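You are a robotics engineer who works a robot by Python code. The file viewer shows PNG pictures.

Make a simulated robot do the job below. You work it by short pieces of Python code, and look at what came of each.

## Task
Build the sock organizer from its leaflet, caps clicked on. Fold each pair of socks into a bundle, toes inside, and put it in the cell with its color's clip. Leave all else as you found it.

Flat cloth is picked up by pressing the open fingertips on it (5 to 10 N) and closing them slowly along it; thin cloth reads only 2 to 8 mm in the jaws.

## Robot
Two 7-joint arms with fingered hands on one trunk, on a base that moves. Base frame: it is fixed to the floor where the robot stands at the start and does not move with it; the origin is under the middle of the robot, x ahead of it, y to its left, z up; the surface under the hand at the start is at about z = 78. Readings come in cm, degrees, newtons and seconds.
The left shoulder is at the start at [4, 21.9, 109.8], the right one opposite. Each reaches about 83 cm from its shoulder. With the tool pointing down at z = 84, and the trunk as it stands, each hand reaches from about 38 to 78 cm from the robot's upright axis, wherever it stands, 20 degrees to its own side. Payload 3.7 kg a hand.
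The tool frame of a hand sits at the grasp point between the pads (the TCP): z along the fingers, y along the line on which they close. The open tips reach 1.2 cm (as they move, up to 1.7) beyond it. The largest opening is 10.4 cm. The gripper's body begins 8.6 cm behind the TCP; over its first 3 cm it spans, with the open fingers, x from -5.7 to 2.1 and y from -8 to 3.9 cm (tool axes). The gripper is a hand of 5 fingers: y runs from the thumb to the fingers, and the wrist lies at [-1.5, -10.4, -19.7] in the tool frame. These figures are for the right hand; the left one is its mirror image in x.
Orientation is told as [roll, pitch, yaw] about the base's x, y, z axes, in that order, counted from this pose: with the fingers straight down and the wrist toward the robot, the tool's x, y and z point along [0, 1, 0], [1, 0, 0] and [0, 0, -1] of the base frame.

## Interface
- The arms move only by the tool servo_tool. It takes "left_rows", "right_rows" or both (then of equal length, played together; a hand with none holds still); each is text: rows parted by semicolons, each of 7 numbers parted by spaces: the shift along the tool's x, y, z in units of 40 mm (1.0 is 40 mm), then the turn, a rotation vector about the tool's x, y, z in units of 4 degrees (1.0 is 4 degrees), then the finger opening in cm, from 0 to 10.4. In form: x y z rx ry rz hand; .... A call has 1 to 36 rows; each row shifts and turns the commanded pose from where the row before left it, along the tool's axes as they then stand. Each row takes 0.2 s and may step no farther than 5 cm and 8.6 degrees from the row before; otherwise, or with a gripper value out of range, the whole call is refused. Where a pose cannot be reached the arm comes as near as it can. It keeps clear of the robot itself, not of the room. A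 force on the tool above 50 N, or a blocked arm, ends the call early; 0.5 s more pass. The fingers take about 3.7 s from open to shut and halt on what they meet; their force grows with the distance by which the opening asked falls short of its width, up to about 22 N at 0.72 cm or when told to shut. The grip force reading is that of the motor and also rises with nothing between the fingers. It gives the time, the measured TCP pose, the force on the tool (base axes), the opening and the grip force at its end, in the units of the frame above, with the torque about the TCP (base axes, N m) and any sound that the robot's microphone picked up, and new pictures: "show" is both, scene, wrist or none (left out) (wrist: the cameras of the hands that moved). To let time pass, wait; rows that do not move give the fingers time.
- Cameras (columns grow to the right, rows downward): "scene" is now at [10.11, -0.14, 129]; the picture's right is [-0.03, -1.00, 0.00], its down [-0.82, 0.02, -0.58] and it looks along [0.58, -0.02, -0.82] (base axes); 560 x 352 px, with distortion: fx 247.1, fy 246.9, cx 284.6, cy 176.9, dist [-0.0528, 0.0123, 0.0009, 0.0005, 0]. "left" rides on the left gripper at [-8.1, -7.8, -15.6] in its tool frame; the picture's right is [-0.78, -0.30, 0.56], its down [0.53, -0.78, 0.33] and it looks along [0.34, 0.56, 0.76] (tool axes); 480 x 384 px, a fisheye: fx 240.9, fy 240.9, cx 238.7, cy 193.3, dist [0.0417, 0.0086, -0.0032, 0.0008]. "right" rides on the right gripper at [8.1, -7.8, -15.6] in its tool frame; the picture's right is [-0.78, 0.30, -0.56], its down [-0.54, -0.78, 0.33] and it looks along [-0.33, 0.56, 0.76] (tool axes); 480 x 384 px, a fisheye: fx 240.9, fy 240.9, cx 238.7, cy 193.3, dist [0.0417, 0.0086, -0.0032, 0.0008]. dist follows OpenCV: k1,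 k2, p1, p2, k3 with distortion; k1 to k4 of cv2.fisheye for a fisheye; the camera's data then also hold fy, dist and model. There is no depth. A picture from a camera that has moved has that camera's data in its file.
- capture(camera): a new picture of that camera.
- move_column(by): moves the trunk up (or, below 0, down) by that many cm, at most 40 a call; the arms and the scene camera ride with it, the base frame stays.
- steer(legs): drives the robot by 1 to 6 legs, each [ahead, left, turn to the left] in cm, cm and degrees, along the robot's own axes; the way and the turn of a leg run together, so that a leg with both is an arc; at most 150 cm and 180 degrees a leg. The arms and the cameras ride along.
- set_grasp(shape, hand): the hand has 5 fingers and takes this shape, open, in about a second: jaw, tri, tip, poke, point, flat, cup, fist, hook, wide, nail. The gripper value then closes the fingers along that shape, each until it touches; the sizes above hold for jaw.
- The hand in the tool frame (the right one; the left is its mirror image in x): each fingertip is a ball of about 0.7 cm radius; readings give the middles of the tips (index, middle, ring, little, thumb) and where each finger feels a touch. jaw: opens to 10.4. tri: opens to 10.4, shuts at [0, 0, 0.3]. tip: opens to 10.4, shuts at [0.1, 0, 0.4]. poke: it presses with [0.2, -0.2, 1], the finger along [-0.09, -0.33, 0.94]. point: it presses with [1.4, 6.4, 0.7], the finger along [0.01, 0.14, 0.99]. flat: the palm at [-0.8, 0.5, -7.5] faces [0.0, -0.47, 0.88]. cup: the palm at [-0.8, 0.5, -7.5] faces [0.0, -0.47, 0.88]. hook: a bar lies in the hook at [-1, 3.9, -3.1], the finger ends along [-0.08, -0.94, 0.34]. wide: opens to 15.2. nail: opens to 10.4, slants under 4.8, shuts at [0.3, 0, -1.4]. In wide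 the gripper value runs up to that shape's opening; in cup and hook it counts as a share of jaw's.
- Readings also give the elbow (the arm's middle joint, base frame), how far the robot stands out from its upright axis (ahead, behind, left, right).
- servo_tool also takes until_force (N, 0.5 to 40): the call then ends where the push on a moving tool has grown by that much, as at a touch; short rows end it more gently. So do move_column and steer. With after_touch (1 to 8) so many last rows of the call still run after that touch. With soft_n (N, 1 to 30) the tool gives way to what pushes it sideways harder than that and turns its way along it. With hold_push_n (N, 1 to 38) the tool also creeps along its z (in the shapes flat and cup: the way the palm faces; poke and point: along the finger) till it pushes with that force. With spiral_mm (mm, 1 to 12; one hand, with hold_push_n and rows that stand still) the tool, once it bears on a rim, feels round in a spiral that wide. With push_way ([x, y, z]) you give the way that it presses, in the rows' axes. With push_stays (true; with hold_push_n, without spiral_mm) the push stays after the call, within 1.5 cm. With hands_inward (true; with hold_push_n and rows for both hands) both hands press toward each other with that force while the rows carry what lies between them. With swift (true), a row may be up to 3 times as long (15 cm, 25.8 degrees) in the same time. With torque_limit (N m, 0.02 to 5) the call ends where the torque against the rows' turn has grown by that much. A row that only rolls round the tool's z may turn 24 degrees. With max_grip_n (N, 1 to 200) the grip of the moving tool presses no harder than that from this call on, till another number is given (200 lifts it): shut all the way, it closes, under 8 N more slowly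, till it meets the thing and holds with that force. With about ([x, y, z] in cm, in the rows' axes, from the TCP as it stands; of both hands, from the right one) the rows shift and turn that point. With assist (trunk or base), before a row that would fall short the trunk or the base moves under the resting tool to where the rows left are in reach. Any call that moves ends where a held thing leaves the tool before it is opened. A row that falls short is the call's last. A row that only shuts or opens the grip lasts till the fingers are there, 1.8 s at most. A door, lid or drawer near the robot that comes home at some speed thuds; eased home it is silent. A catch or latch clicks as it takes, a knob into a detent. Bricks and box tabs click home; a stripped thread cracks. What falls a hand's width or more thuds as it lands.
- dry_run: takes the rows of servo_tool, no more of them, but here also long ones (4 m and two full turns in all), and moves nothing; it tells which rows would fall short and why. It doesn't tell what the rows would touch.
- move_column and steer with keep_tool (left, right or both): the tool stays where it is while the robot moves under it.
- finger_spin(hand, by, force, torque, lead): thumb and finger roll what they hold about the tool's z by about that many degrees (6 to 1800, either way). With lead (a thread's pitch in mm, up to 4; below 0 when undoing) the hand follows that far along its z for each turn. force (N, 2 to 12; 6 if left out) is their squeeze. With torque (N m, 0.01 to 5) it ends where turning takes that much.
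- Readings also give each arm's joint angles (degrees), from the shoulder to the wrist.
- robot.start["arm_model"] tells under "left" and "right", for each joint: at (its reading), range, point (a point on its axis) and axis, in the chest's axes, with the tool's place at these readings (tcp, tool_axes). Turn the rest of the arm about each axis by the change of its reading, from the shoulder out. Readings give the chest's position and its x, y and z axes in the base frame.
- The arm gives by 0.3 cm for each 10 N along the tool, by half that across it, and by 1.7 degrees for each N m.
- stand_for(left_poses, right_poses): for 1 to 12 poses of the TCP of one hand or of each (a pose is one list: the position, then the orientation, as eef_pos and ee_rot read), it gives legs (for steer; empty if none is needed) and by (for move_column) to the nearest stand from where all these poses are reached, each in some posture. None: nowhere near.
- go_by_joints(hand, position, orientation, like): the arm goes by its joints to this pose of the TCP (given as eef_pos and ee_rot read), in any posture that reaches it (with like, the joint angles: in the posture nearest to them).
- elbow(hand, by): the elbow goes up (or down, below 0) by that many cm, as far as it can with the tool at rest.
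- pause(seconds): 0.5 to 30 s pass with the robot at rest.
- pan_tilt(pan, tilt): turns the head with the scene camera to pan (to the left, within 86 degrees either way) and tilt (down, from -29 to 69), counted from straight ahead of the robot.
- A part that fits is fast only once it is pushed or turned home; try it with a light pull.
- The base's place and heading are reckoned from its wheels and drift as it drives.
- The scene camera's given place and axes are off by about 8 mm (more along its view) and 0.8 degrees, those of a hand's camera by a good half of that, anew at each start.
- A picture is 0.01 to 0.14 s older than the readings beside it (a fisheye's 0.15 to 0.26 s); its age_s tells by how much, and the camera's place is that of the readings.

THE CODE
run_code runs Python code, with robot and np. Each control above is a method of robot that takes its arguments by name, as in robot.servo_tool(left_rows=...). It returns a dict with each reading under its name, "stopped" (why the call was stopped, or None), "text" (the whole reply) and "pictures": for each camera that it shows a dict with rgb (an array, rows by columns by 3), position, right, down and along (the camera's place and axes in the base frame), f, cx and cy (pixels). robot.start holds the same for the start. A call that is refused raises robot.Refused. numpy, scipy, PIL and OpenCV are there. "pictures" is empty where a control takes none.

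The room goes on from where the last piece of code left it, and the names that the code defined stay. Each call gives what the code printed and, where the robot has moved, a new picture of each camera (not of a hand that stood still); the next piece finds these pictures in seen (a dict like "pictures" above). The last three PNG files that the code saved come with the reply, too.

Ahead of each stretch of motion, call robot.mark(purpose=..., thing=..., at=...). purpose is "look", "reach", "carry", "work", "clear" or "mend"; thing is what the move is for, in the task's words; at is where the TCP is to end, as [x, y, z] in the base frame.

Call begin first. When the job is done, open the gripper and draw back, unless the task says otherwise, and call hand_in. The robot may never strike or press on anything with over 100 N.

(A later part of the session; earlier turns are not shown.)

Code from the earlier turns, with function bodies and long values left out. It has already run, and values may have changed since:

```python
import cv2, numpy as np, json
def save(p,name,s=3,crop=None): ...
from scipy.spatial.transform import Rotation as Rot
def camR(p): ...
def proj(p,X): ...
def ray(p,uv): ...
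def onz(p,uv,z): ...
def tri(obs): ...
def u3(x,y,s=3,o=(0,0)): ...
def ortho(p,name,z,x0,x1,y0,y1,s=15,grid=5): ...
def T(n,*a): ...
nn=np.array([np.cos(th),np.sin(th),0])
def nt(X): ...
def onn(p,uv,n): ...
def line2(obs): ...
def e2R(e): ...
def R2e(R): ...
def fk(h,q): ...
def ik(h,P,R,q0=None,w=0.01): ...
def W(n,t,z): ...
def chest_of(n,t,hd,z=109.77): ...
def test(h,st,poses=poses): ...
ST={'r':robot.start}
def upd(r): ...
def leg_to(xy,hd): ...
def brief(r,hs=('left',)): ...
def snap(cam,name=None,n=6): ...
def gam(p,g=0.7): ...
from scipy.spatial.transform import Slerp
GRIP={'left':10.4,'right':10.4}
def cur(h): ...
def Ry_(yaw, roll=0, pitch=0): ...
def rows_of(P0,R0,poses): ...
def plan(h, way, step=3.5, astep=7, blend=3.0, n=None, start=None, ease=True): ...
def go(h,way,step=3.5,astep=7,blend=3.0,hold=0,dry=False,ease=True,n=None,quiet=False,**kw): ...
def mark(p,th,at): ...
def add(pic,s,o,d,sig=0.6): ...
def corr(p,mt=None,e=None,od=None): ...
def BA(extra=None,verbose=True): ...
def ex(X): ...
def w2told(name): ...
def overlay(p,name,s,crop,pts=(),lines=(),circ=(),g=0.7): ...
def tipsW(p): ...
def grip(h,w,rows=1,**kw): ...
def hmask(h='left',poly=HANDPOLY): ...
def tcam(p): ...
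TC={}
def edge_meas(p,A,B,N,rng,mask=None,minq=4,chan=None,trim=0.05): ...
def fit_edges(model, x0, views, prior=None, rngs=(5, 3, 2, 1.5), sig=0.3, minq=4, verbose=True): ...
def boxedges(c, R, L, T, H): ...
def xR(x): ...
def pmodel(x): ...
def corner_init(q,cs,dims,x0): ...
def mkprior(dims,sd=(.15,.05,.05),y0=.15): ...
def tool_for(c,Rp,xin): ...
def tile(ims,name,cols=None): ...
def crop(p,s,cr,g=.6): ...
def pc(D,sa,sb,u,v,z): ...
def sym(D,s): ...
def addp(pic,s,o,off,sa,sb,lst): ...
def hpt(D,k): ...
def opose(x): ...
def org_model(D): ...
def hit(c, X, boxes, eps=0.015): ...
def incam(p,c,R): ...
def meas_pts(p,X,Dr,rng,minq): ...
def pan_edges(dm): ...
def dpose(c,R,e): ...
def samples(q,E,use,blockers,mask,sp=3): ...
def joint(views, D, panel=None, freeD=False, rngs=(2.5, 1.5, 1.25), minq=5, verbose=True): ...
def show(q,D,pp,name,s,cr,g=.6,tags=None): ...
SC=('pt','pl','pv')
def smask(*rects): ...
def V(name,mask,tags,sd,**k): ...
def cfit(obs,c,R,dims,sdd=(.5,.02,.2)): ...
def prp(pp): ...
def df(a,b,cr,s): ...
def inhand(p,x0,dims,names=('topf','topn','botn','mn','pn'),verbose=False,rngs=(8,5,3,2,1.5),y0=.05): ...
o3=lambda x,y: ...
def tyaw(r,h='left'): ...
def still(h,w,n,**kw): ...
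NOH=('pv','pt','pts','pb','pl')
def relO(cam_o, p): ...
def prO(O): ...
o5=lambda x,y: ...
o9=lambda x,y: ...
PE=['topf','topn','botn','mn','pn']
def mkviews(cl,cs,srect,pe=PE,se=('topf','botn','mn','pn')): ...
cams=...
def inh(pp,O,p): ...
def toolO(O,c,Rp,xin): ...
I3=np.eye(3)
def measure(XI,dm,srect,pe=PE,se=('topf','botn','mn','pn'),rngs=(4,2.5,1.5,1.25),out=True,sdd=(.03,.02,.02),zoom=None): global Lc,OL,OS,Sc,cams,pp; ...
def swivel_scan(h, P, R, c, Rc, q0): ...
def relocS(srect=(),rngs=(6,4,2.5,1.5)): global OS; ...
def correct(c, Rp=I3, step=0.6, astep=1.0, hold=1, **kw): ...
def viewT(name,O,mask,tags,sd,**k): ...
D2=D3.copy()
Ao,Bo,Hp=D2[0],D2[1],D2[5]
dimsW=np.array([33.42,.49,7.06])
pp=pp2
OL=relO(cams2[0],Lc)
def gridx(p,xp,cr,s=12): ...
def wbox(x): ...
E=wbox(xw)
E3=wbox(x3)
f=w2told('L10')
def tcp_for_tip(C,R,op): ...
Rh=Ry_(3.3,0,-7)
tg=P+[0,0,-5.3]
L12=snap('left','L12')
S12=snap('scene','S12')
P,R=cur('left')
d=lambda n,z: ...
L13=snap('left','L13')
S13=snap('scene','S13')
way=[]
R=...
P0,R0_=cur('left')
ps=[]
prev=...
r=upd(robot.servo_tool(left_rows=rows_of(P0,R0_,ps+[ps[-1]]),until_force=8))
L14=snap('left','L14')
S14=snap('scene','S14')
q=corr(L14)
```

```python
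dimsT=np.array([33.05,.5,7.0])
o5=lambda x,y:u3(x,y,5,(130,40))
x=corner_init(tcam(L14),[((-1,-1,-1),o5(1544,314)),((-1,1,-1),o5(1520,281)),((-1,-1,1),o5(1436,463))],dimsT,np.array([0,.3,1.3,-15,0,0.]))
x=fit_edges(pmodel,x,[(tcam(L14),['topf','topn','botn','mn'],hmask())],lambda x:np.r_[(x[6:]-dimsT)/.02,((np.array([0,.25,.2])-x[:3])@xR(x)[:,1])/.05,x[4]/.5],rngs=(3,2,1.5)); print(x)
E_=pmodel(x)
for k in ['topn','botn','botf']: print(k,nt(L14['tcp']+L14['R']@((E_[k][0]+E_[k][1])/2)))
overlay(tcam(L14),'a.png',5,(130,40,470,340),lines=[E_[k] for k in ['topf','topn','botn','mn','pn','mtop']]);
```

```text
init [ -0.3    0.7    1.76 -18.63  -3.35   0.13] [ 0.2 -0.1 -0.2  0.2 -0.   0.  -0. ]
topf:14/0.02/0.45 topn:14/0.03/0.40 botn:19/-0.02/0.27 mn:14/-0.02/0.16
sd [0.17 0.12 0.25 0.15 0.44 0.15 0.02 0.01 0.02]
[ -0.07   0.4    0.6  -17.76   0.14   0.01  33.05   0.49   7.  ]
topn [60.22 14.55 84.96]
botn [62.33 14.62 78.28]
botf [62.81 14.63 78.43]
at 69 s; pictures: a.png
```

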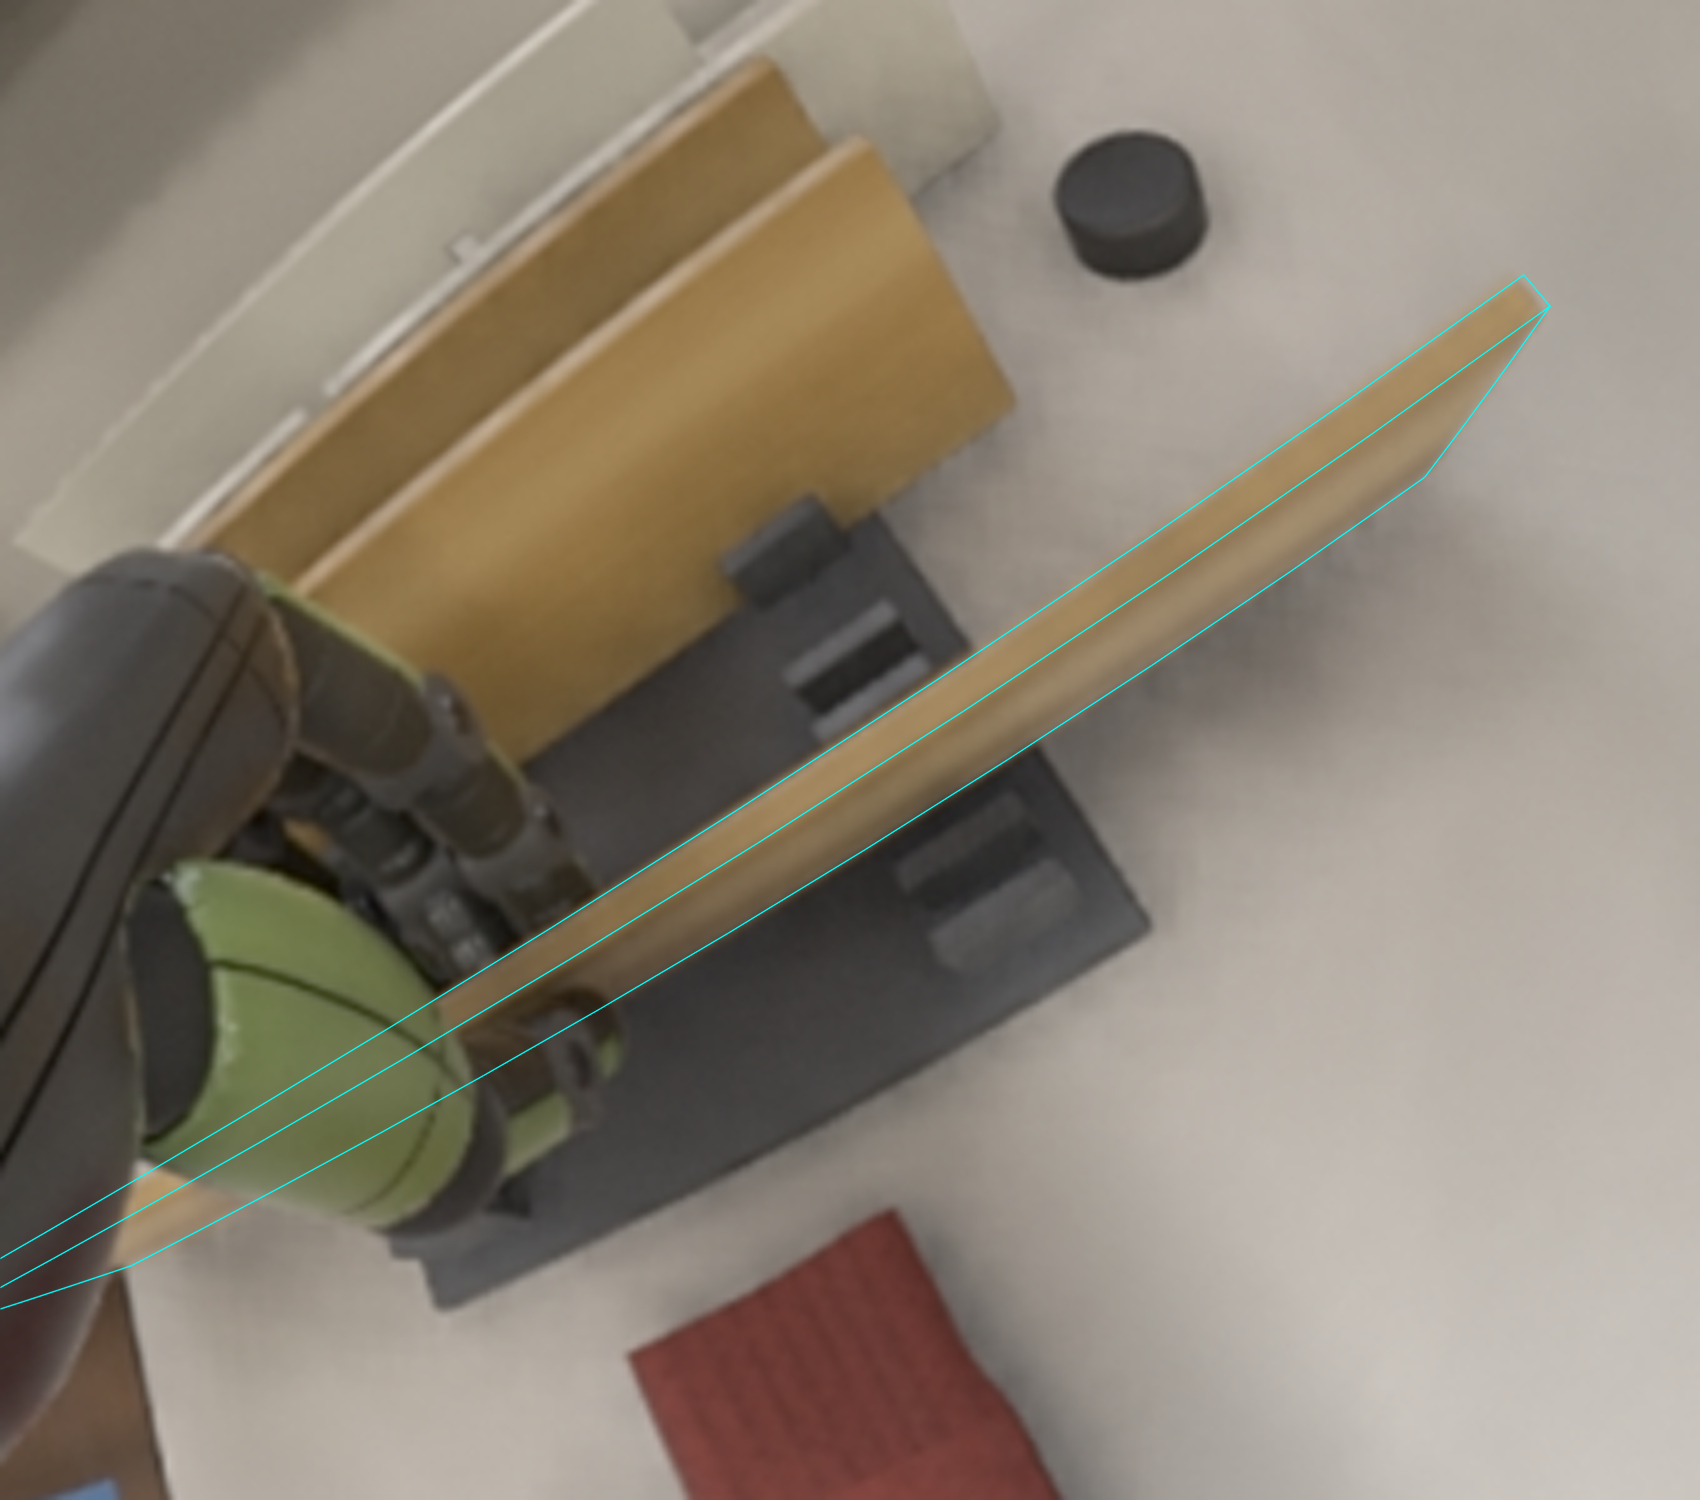

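```python
r=grip('left',0,3,max_grip_n=10)
P,R=cur('left'); mark('carry','second long wall',P+[0,0,3.5])
r=go('left',[(P+[0,0,3.5],R)],step=1,hold=3,until_force=6); print(r['left_fingertips'],tyaw(r))
L15=snap('left','L15'); save(gam(L15),'a.png',5,(130,40,470,340))
```

```text
t 69.6 stopped None base [16.84, -33.47, -17.6] chest z 112.36
left pos [56.57, 27.36, 82.31] nt [61.1  14.68 82.31] rot [0.0, 0.2, 13.6] F [-0.1, -0.2, 0.4] M [0.04, -0.06, 0.03] w 0.79 gf 9.8 q [-28.1, 39.2, 72.1, 92.3, 55.0, -79.5, -18.8] elb [24.21, 9.88, 91.5]
  | left_mean force: [-0.08, -0.16, 0.25]
  | left_touch: [[-0.59, 0.5, 0.41], [1.13, 0.5, 0.33], -, -, [-0.05, -0.15, 0.14]]
  | right_mean force: [0.03, -0.04, 0.0]
  | left joints allow a turn about the tool's z of: [100.0, -100.0]
  tips [[-0.61, 0.9, 0.37], [1.05, 0.99, 0.39], [2.65, 0.99, -0.11], [4.22, 0.84, -1.15], [0.08, -0.65, 0.1]]
t 72.0 stopped None base [16.84, -33.47, -17.6] chest z 112.34
left pos [56.53, 27.32, 85.8] nt [61.05 14.65 85.8 ] rot [0.0, 0.4, 13.3] F [-0.7, -0.3, -0.7] M [0.06, -0.07, 0.02] w 0.72 gf 9.5 q [-29.1, 42.1, 75.2, 94.1, 56.5, -84.1, -16.7] elb [24.6, 11.01, 92.71]
  | left_mean force: [-0.64, -0.32, -0.83]
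  | left_touch: [[-0.55, 0.54, 0.34], [1.02, 0.42, 0.4], -, -, [-0.06, -0.26, 0.09]]
  | right_mean force: [0.01, -0.06, -0.04]
  | left joints allow a turn about the tool's z of: [100.0, -90.0]
[[-0.64, 1.05, 0.36], [1.02, 0.9, 0.24], [2.68, 0.82, -0.04], [4.25, 0.67, -1.23], [-0.05, -0.69, 0.22]] -4.4
at 72 s; pictures: scene, left, a.png
```

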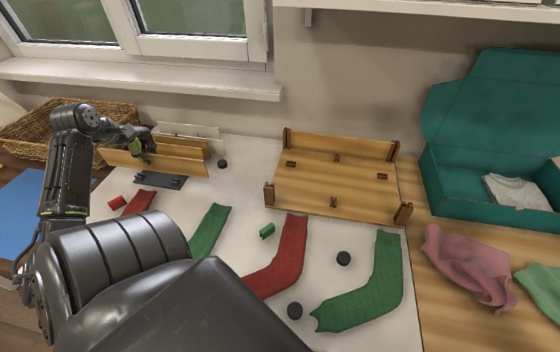

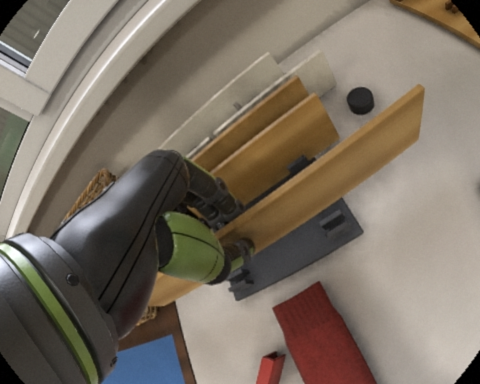

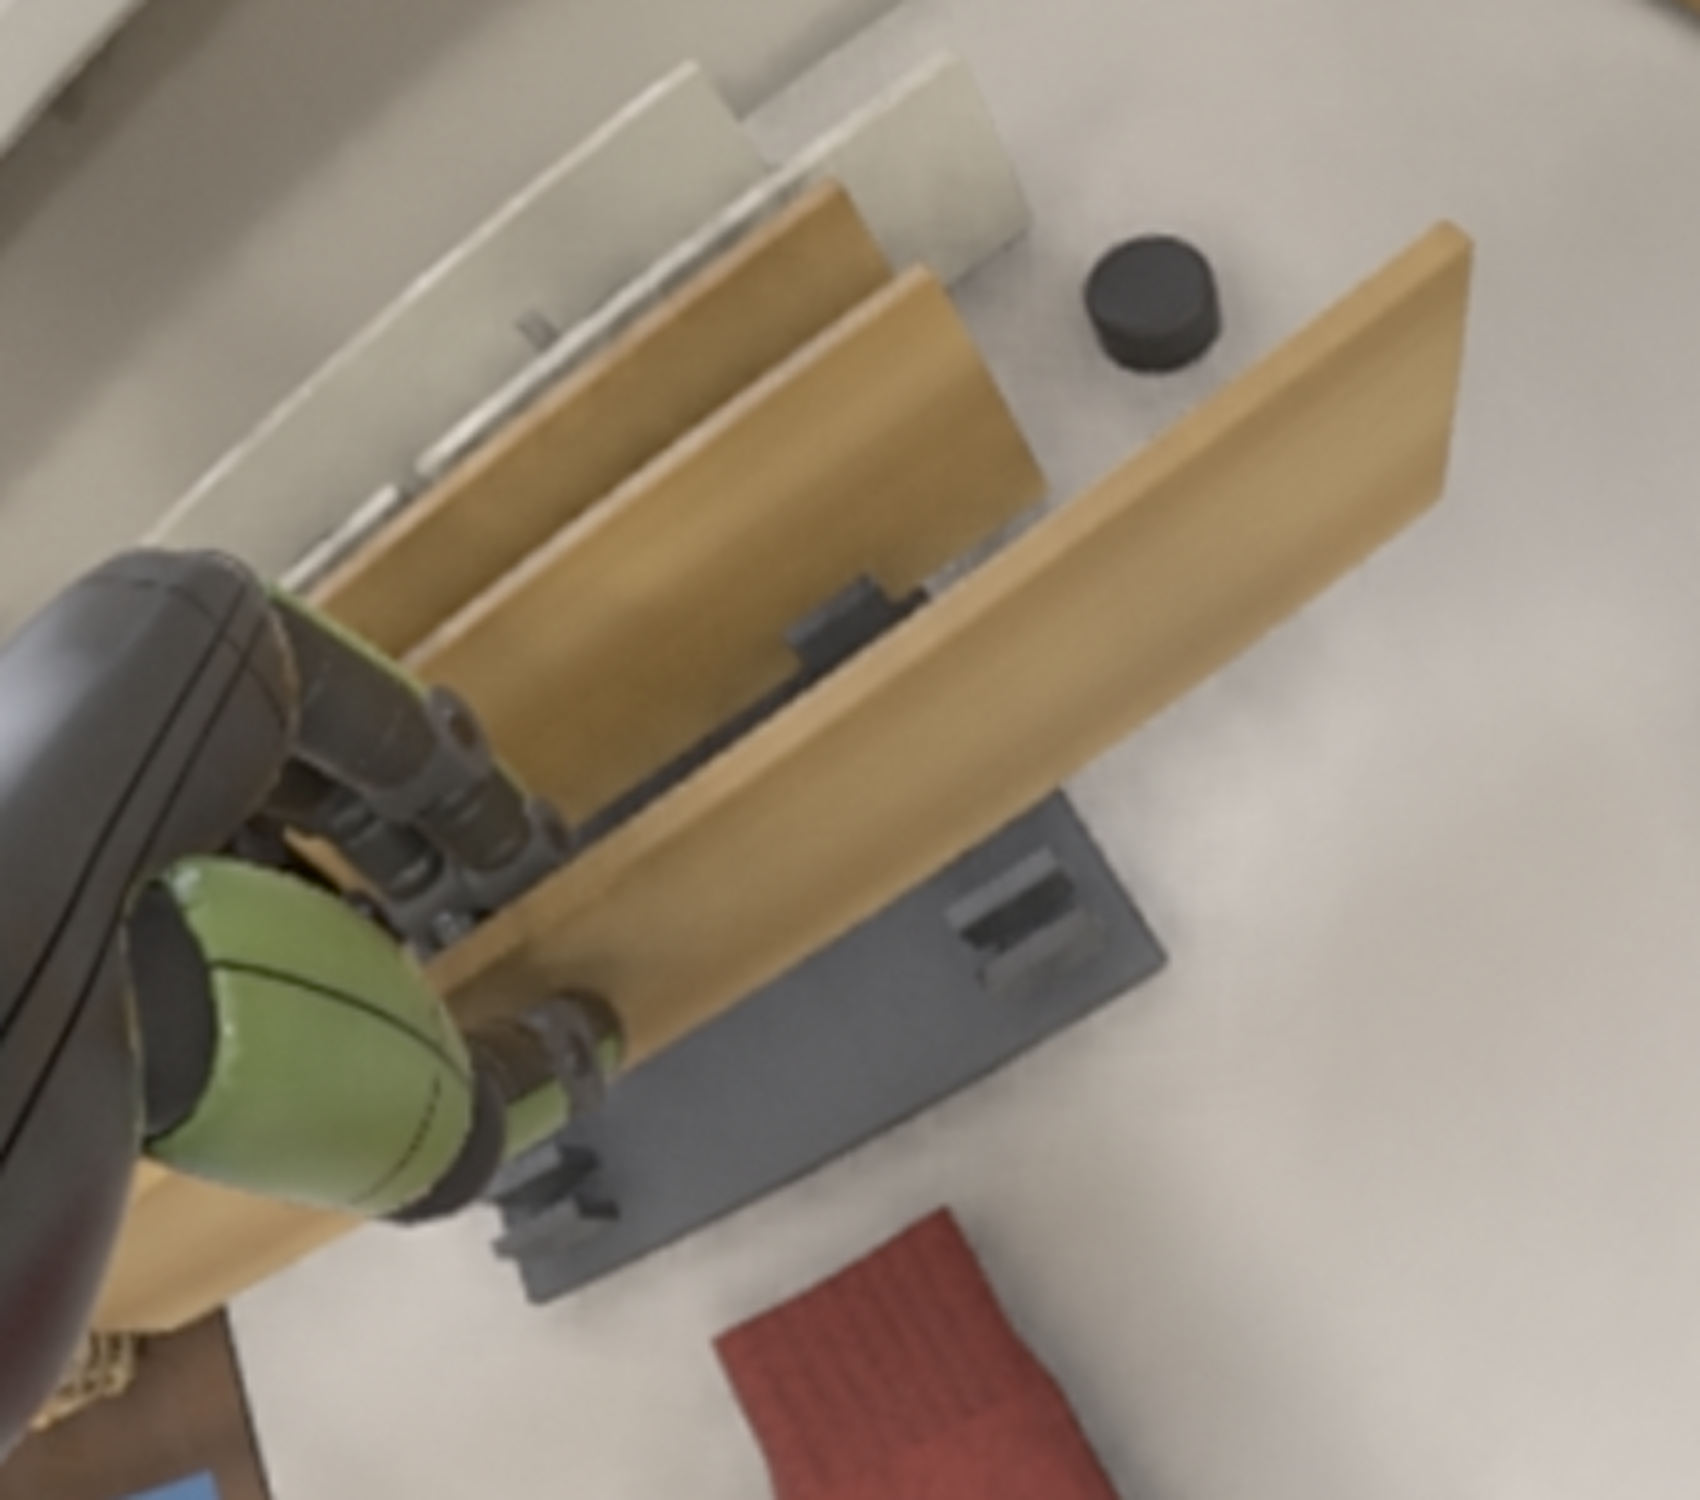

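```python
x=corner_init(tcam(L15),[((-1,-1,-1),o5(1474,243)),((-1,1,-1),o5(1447,218)),((-1,-1,1),o5(1443,495)),((1,-1,1),o5(175,1329))],dimsW,np.array([0,.1,1.3,-3,0,-4.]))
XI=fit_edges(pmodel,x,[(tcam(L15),PE,hmask())],lambda x:np.r_[(x[6:]-dimsW)/.02,((np.array([0,.25,.2])-x[:3])@xR(x)[:,1])/.1],rngs=(3,2,1.5))[:6]; print(XI)
OB=(W(72.9,-38.2,78.6),Ry_(1.55))
Pt,Rt=toolO(OB,(0,-Bo,-(Hp+3.53+1.8)),I3,XI); print(nt(Pt),R2e(Rt))
for z in (112.4,116,119,122):
    c,Rc=chest_of(9.33,-36.28,-29.9,z); print(z,swivel_scan('left',Pt,Rt,c,Rc,[50,30,-50,115,25,-100,80]))
mark('carry','second long wall',Pt)
r=upd(robot.move_column(by=8)); brief(r)
go('left',[(W(62,-12,93.6),Rt),(Pt+[0,0,.5],Rt),(Pt,Rt)],step=3,dry=True)
```

```text
init [ 0.19  0.18  1.16 -4.35 -1.91 -2.07] [ 0.1 -0.2 -0.1  0.1 -0.1  0.1  0.  -0.   0. ]
topf:14/-0.08/0.36 topn:12/0.02/0.11 botn:23/-0.01/0.16 mn:17/0.03/0.14 pn:5/0.00/0.06
sd [0.09 0.04 0.07 0.21 0.35 0.16 0.02 0.01 0.02]
[-0.5   0.53  1.53 -1.78  1.3  -3.14]
[ 60.06 -37.99  92.63] [-1.35  1.75 10.69]
112.4 ([109, 56, -113, 127, 60, -83, 103], np.float64(17.0), np.float64(0.0))
116 ([102, 56, -111, 127, 53, -83, 105], np.float64(17.5), np.float64(0.0))
119 ([95, 56, -110, 126, 48, -82, 106], np.float64(18.5), np.float64(0.0))
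122 ([89, 55, -109, 124, 43, -81, 107], np.float64(20.1), np.float64(0.0))
t 73.5 stopped None base [16.84, -33.47, -17.6] chest z 120.37
left pos [56.54, 27.37, 93.65] nt [61.07 14.7  93.65] rot [0.0, 0.4, 13.3] F [-0.2, -0.4, -1.0] M [0.07, -0.03, 0.05] w 0.72 gf 10.2 q [-29.1, 42.0, 75.2, 93.9, 56.5, -83.9, -16.8] elb [24.59, 10.98, 100.69]
  | left_touch: [[-0.73, 0.52, 0.34], [1.0, 0.44, 0.39], [2.65, 0.34, -0.01], -, [-0.01, -0.23, 0.11]]
20 every row is in reach
left fingertips at the last pose, as now bent (base frame): [[67.9, -24.7, 92.4], [67.5, -23.2, 92.4], [67.2, -21.5, 92.7], [66.7, -20.0, 93.8], [66.1, -24.6, 92.6]]
at 74 s; pictures: scene, right, left
```

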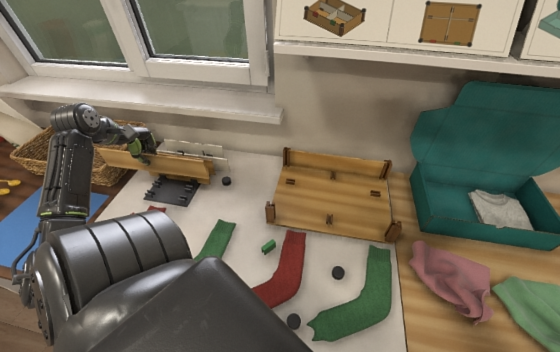

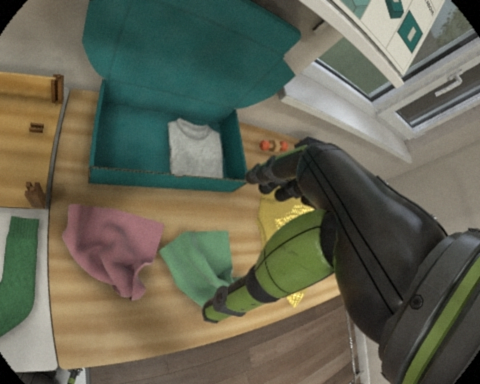

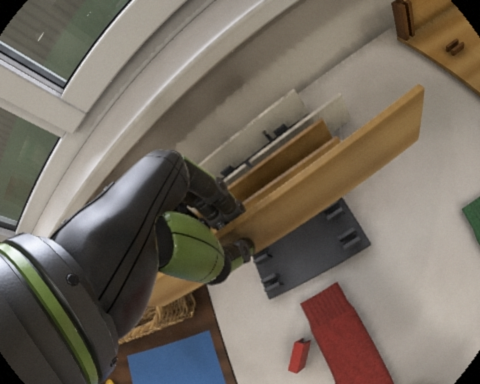

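```python
way=[(W(62,-12,93.6),Rt),(Pt+[0,0,.3],Rt)]
rr=go('left',way+[(Pt-[0,0,9],Rt)],step=3,dry=True)
if 'every row' in rr['text']:
    r=go('left',way,step=3,hold=2)
    L16=snap('left','L16'); S16=snap('scene','S16'); save(gam(L16),'a.png',3); save(gam(S16),'c.png',6,(220,80,460,290))
```

```text
23 every row is in reach
left fingertips at the last pose, as now bent (base frame): [[67.9, -24.7, 83.5], [67.5, -23.2, 83.4], [67.2, -21.5, 83.7], [66.7, -20.0, 84.9], [66.1, -24.5, 83.6]]
t 78.2 stopped None base [16.84, -33.47, -17.6] chest z 120.37
left pos [66.83, -24.46, 93.06] nt [ 60.09 -38.14  93.06] rot [-1.5, 1.5, 10.8] F [-0.3, -0.6, -0.8] M [0.1, -0.01, 0.06] w 0.65 gf 9.9 q [23.5, 26.6, -21.0, 125.6, 8.0, -112.9, 52.7] elb [44.31, -4.82, 94.92]
  | left_mean force: [-0.16, -0.49, -0.83]
  | left_touch: [[-0.59, 0.35, 0.38], [1.02, 0.31, 0.2], -, -, [0.0, -0.16, 0.16]]
  | right_mean force: [0.05, -0.03, 0.04]
  | left joints allow a turn about the tool's z of: [250.0, 0.0]
at 78 s; pictures: scene, left, a.png, c.png
```

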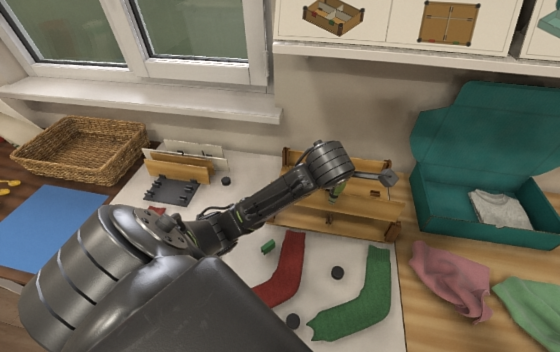

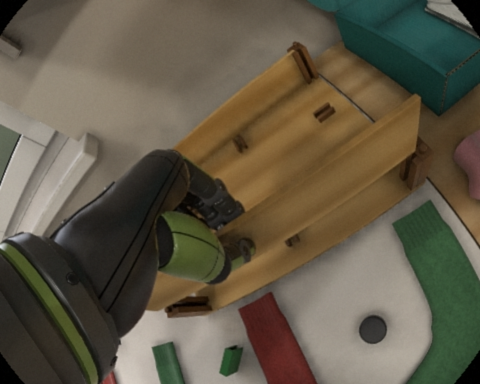

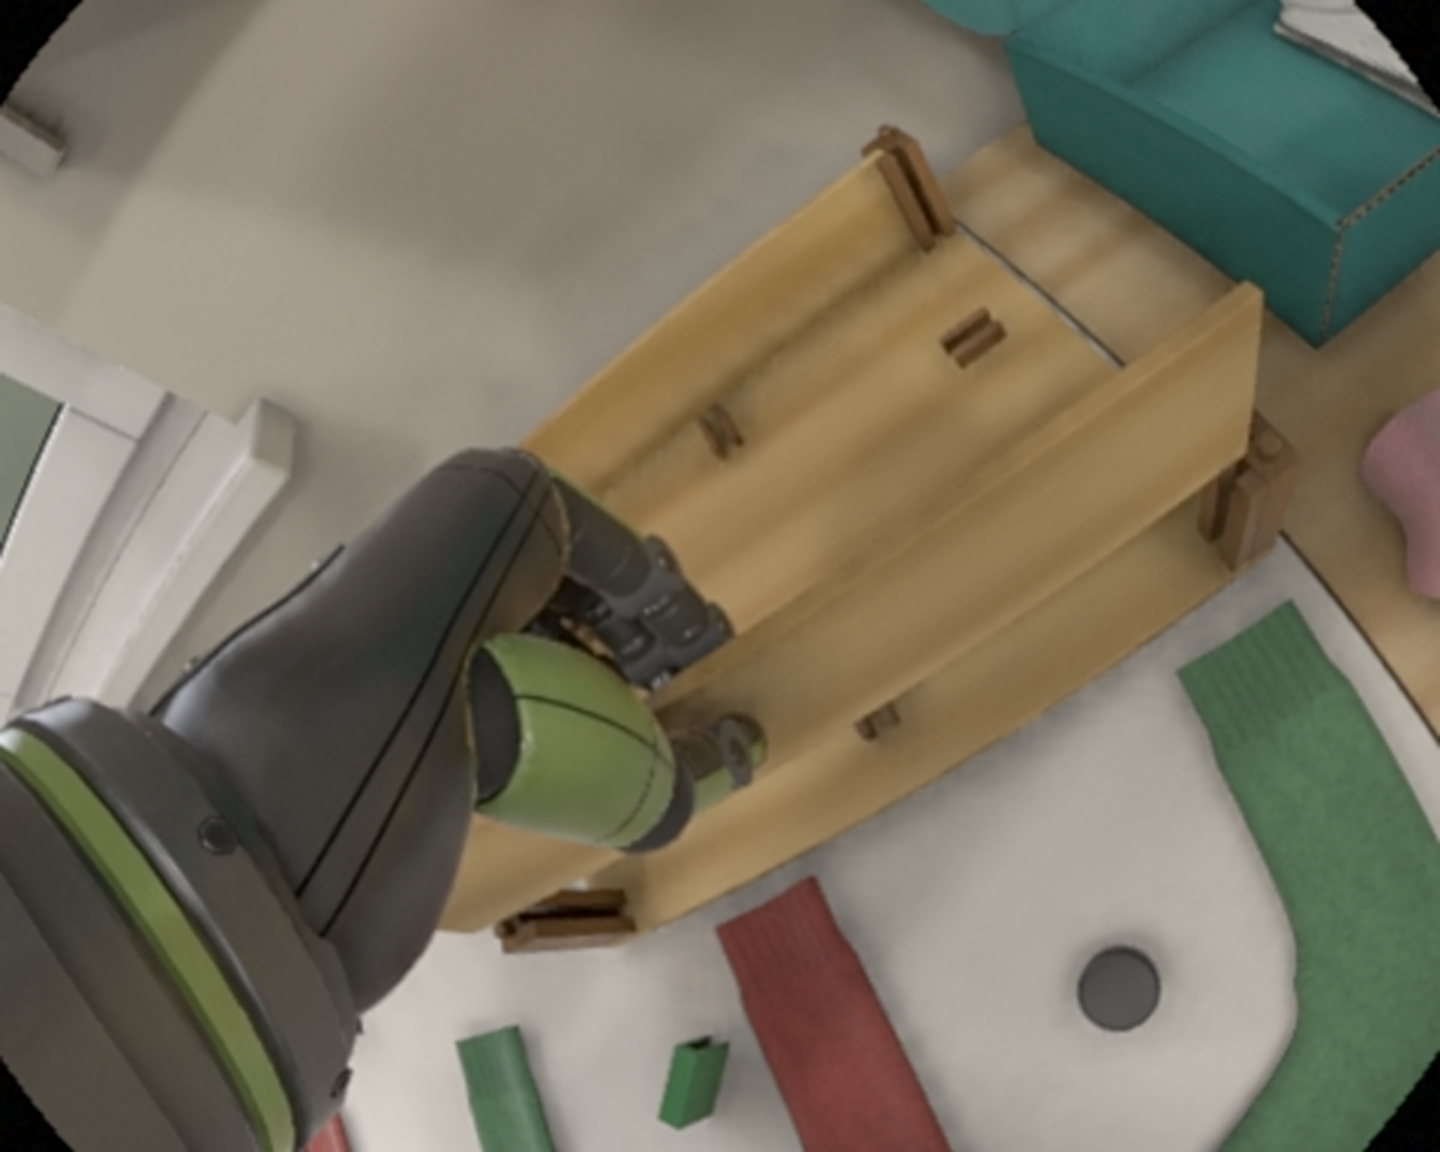

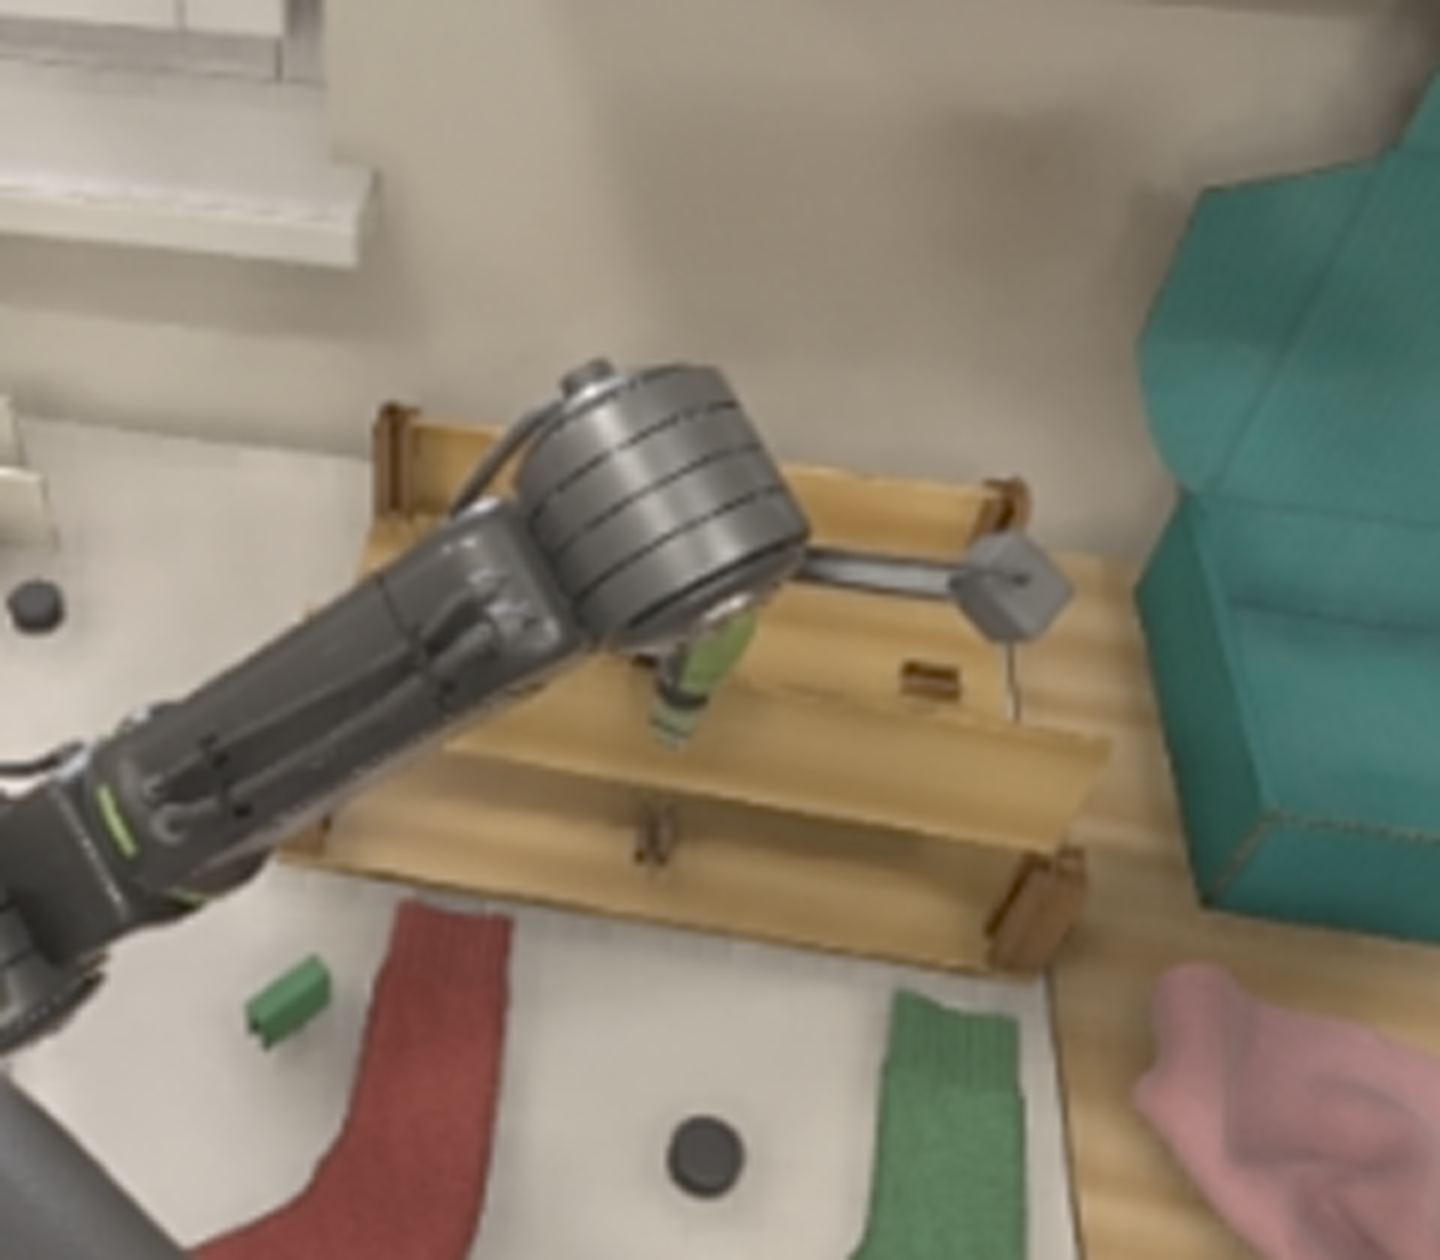

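```python
r=upd(robot.elbow(hand='left',by=14)); brief(r)
L16=snap('left','L16'); S16=snap('scene','S16')
def armmask(h='left',S=None):
    # silhouette of the arm's links in the scene picture
    r=ST['r']; q=corr(S); c=np.array(r['chest position']); Rc=np.array(r['chest axes']).T; p,R,pts=fk(h,r[h+'_joint angles']); pts=pts@Rc.T+c; P,Rt_=cur(h)
    segs=[(pts[1],pts[3],7),(pts[3],pts[5],5.6),(pts[5],pts[5],6.8),(pts[5],P+Rt_@[0,-1,-9],4.8),(P+Rt_@[0,0,-9],P+Rt_@[0,0,0],2.2),(P+Rt_@[(3.5 if h=='left' else -3.5),2,-8],P+Rt_@[(3 if h=='left' else -3),1,-.5],2.4),(pts[6],P+Rt_@TC[h][0],1.5),(P+Rt_@TC[h][0],P+Rt_@TC[h][0],3)]
    mk=np.zeros((352,560),np.uint8)
    for a,b,rad in segs:
        for X in np.linspace(a,b,25):
            z=(X-q['position'])@q['along']
            if z<8: continue
            u=proj(q,X); dist=np.linalg.norm(X-q['position'])
            if np.abs(u).max()<1200 and z/dist>.55: cv2.circle(mk,(int(u[0]),int(u[1])),int(rad/z*247),1,-1)
    return mk
def mkviews(cl,cs,srect,pe=PE,se=('topf','botn','mn','pn')):
    return [dict(p=cl,mask=hmask(),tags=NOH,sd=np.array([.2]*3+[.4]*3),pan=list(pe)),dict(p=cs,mask=armmask('left',cs['orig'] if 'orig' in cs else Sc)|smask(*srect),tags=SC,sd=np.array([.15]*3+[.2]*3),pan=list(se),minq=2.5)]
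def relocL(O0,rngs=(8,6,4,2.5,1.5),mask=None,tags=NOH):
    global OL
    L=snap('left'); v=dict(p=incam(corr(L),*O0),mask=hmask() if mask is None else mask,tags=tags,sd=np.array([.7,.7,.6,.5,.5,1.]))
    c=O0[1].T@(L['tcp']+L['R']@XI[:3]-O0[0]); R=O0[1].T@L['R']@xR(XI)
    cams_,_,_=joint([v],D2,None,rngs=rngs); OL=relO(cams_[0],L); prO(OL); return L,cams_[0]
Sc=S16; mk=armmask('left',S16); im=gam(S16).copy(); im[mk>0]=im[mk>0]//2; save(im,'c.png',3)
show(incam(corr(L16),*OB),D2,None,'a.png',4,(100,20,480,384));
```

```text
t 79.7 stopped None base [16.84, -33.47, -17.6] chest z 120.41
left pos [66.9, -24.39, 93.14] nt [ 60.17 -38.08  93.14] rot [-1.2, 1.5, 10.8] F [-0.6, -0.6, -1.0] M [0.1, -0.09, 0.06] w 0.68 gf 9.6 q [53.4, 52.9, -62.5, 125.5, 34.8, -99.2, 88.4] elb [51.22, 4.19, 108.98]
  | left_touch: [[-0.66, 0.36, 0.33], [0.95, 0.26, 0.32], -, [4.24, 0.18, -1.26], [0.05, -0.18, 0.16]]
at 80 s; pictures: scene, c.png, a.png
```

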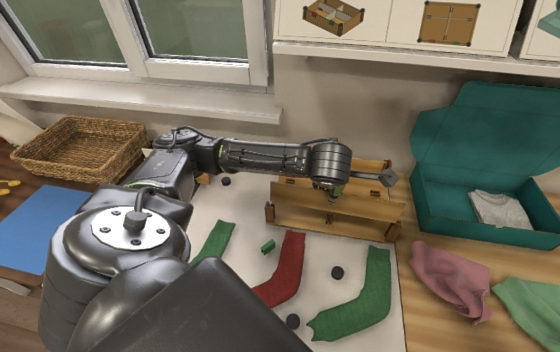

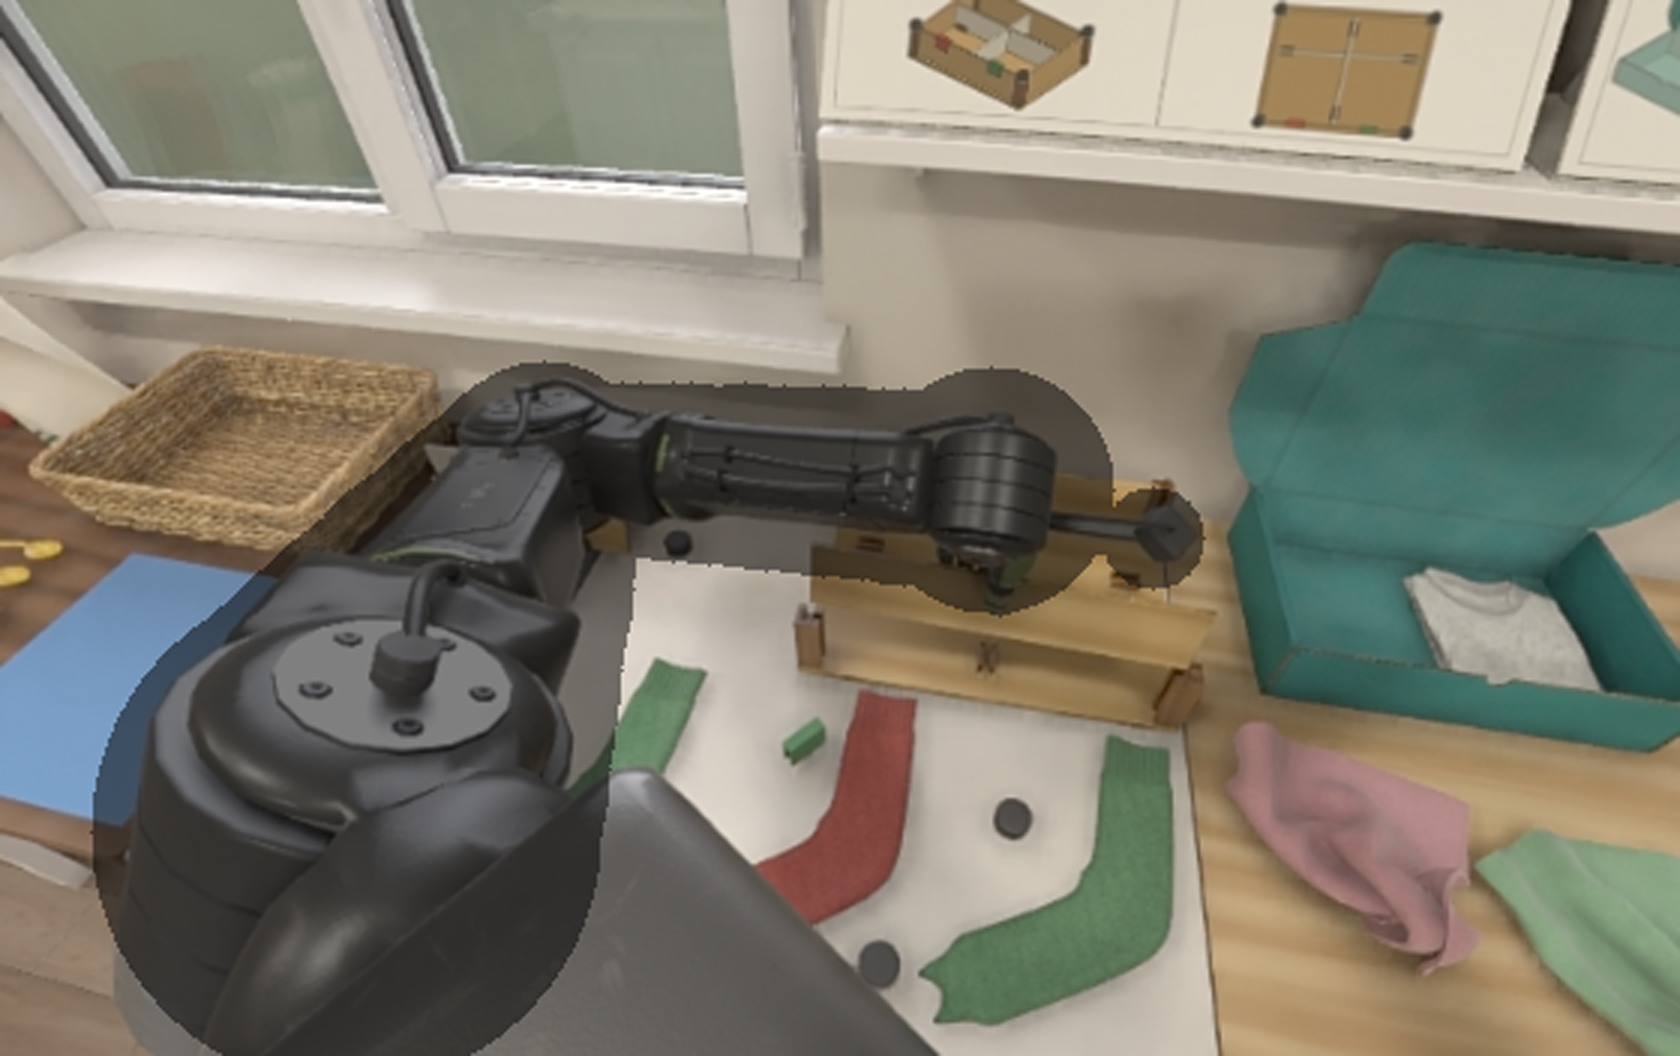

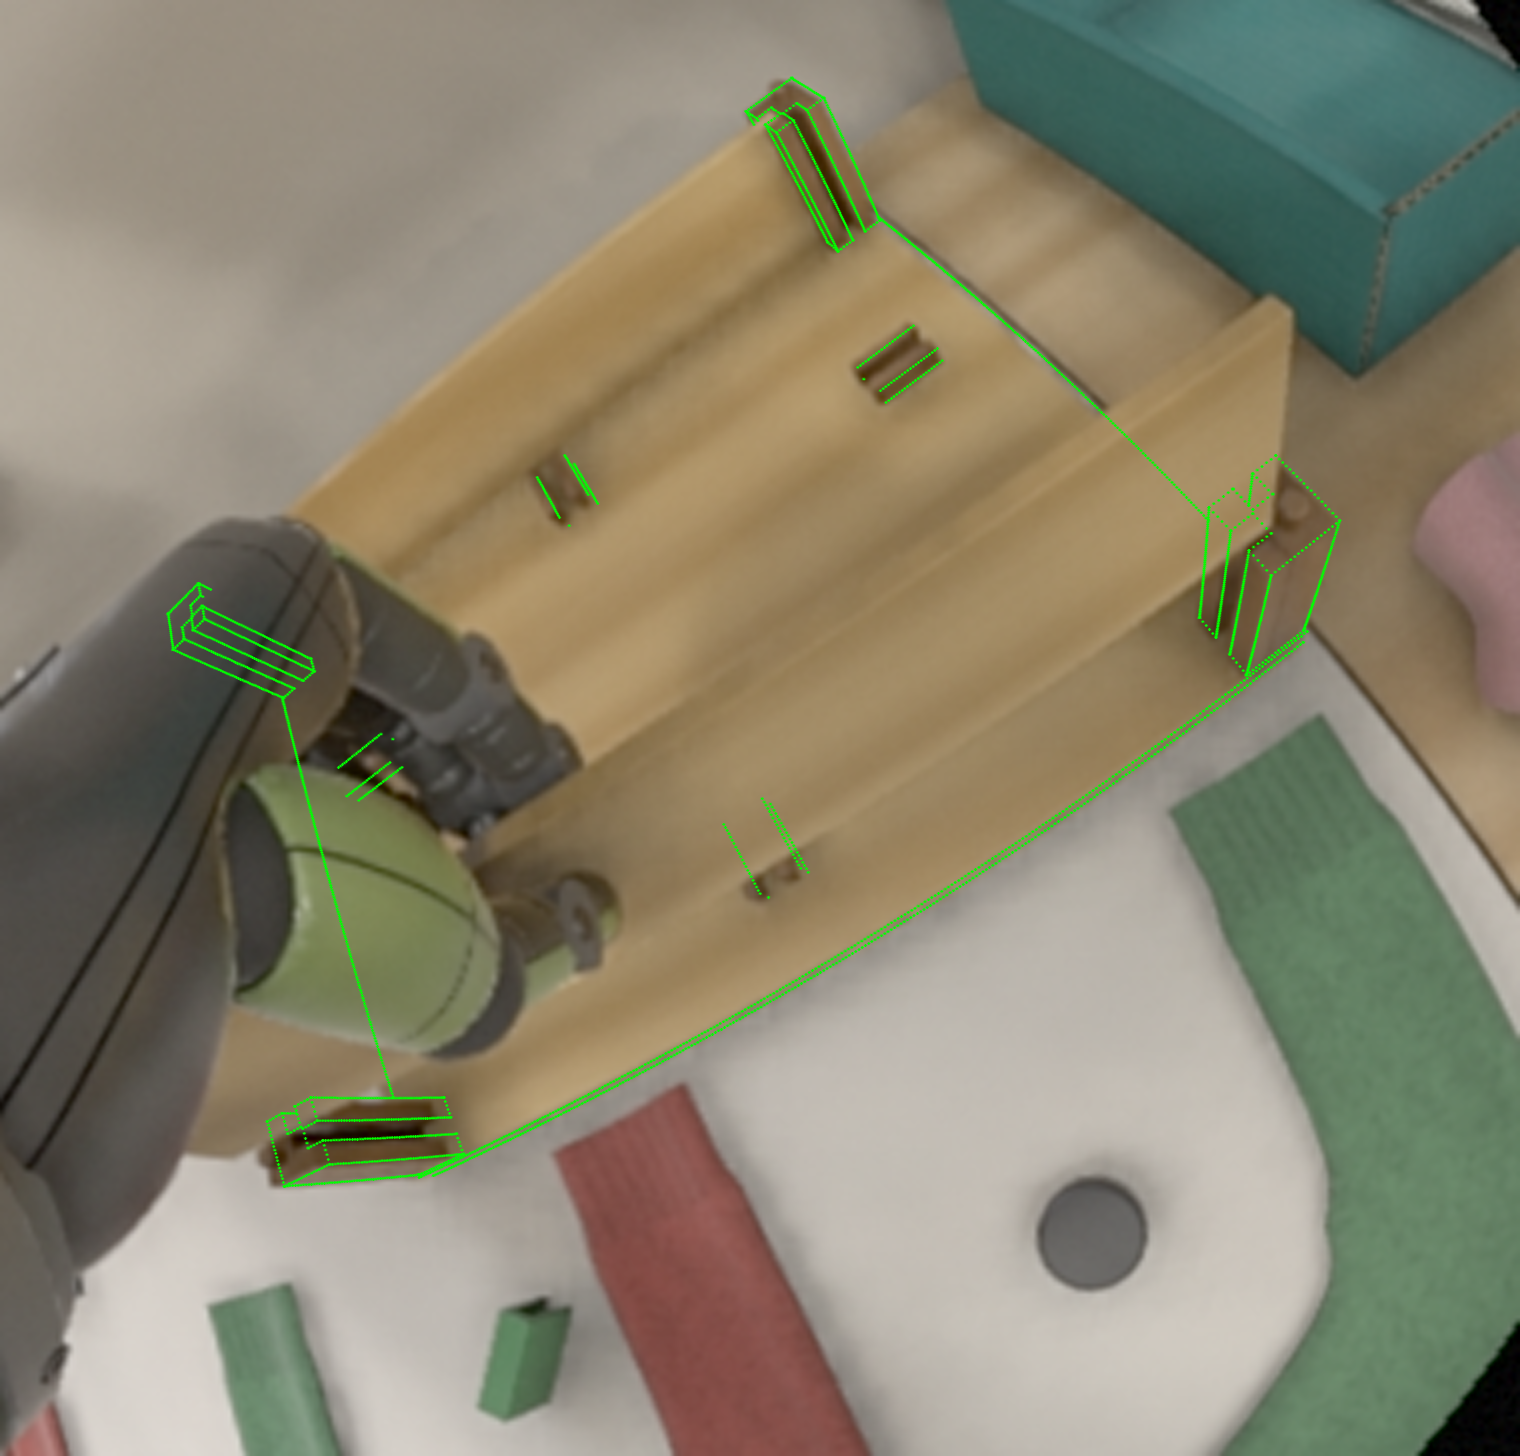

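```python
def armmask(h='left',S=None):
    r=ST['r']; q=corr(S); c=np.array(r['chest position']); Rc=np.array(r['chest axes']).T; p,R,pts=fk(h,r[h+'_joint angles']); pts=pts@Rc.T+c; P,Rt_=cur(h); sx=1 if h=='left' else -1
    segs=[(pts[1],pts[3],5.2),(pts[3],pts[5],3.9),(pts[5],pts[5],5.2),(pts[5],P+Rt_@[sx,-1,-9],4.3),(P+Rt_@[0,-2,-9],P+Rt_@[0,0,0],1.8),(P+Rt_@[sx*2.5,2,-8],P+Rt_@[sx*2,1,-.5],2.9),(pts[6],P+Rt_@TC[h][0],1.2),(P+Rt_@TC[h][0],P+Rt_@TC[h][0],2.5)]
    mk=np.zeros((352,560),np.uint8)
    for a,b,rad in segs:
        for X in np.linspace(a,b,25):
            z=(X-q['position'])@q['along']
            if z<8: continue
            u=proj(q,X); dist=np.linalg.norm(X-q['position'])
            if np.abs(u).max()<1200 and z/dist>.55: cv2.circle(mk,(int(u[0]),int(u[1])),int(rad/z*247),1,-1)
    return mk
def hinit(L,cs,dm,x0):
    x=corner_init(tcam(L),cs,dm,np.array(x0[:6],float))
    return x[:6]
o4=lambda x,y:u3(x,y,4,(100,20))
XI=hinit(L16,[((-1,-1,-1),o4(1295,312)),((-1,1,-1),o4(1273,292)),((-1,-1,1),o4(1271,525)),((1,-1,1),o4(235,1158))],dimsW,XI)
OL=OB
XI=measure(XI,dimsW,[],rngs=(4,3,2.5,1.5,1.25),out=False)
show(cams[1],D2,pp,'b.png',9,(255,140,415,250),g=.9); show(cams[0],D2,pp,'a.png',5,(130,30,450,330),g=.7);
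```

```text
init [ 0.27  0.07  1.33  0.55  1.71 -2.08] [-0.2 -0.3  0.1  0.6  0.3 -0.3 -0.1 -0.   0. ]
v0o n183 rms0.30 | v0p n55 rms0.24 | v1o n94 rms0.23 | v1p n52 rms0.16
view shifts [[0.24, -0.09, -0.49, -0.1, -0.2, 0.29], [0.0, -0.09, 0.19, 0.18, -0.21, 0.08]]
panel sd [0.04 0.03 0.04 0.19 0.17 0.08 0.03 0.01 0.02] dims [33.41  0.47  7.08]
panel c [  0.01 -12.45 -12.61] rot [ 3.98  2.65 -0.06] dims [33.41  0.47  7.08]
org [ 72.8  -37.96  79.09] [-0.2  -0.1   1.26]
org [ 72.87 -38.13  78.41] [-0.09  0.23  1.58]
in hand [-0.06  0.21  1.46  2.4   3.52 -2.86]
bottom end 1 [ 16.86 -12.68  -9.85]
bottom end -1 [-16.51 -12.7   -8.31]
at 80 s; pictures: b.png, a.png
```

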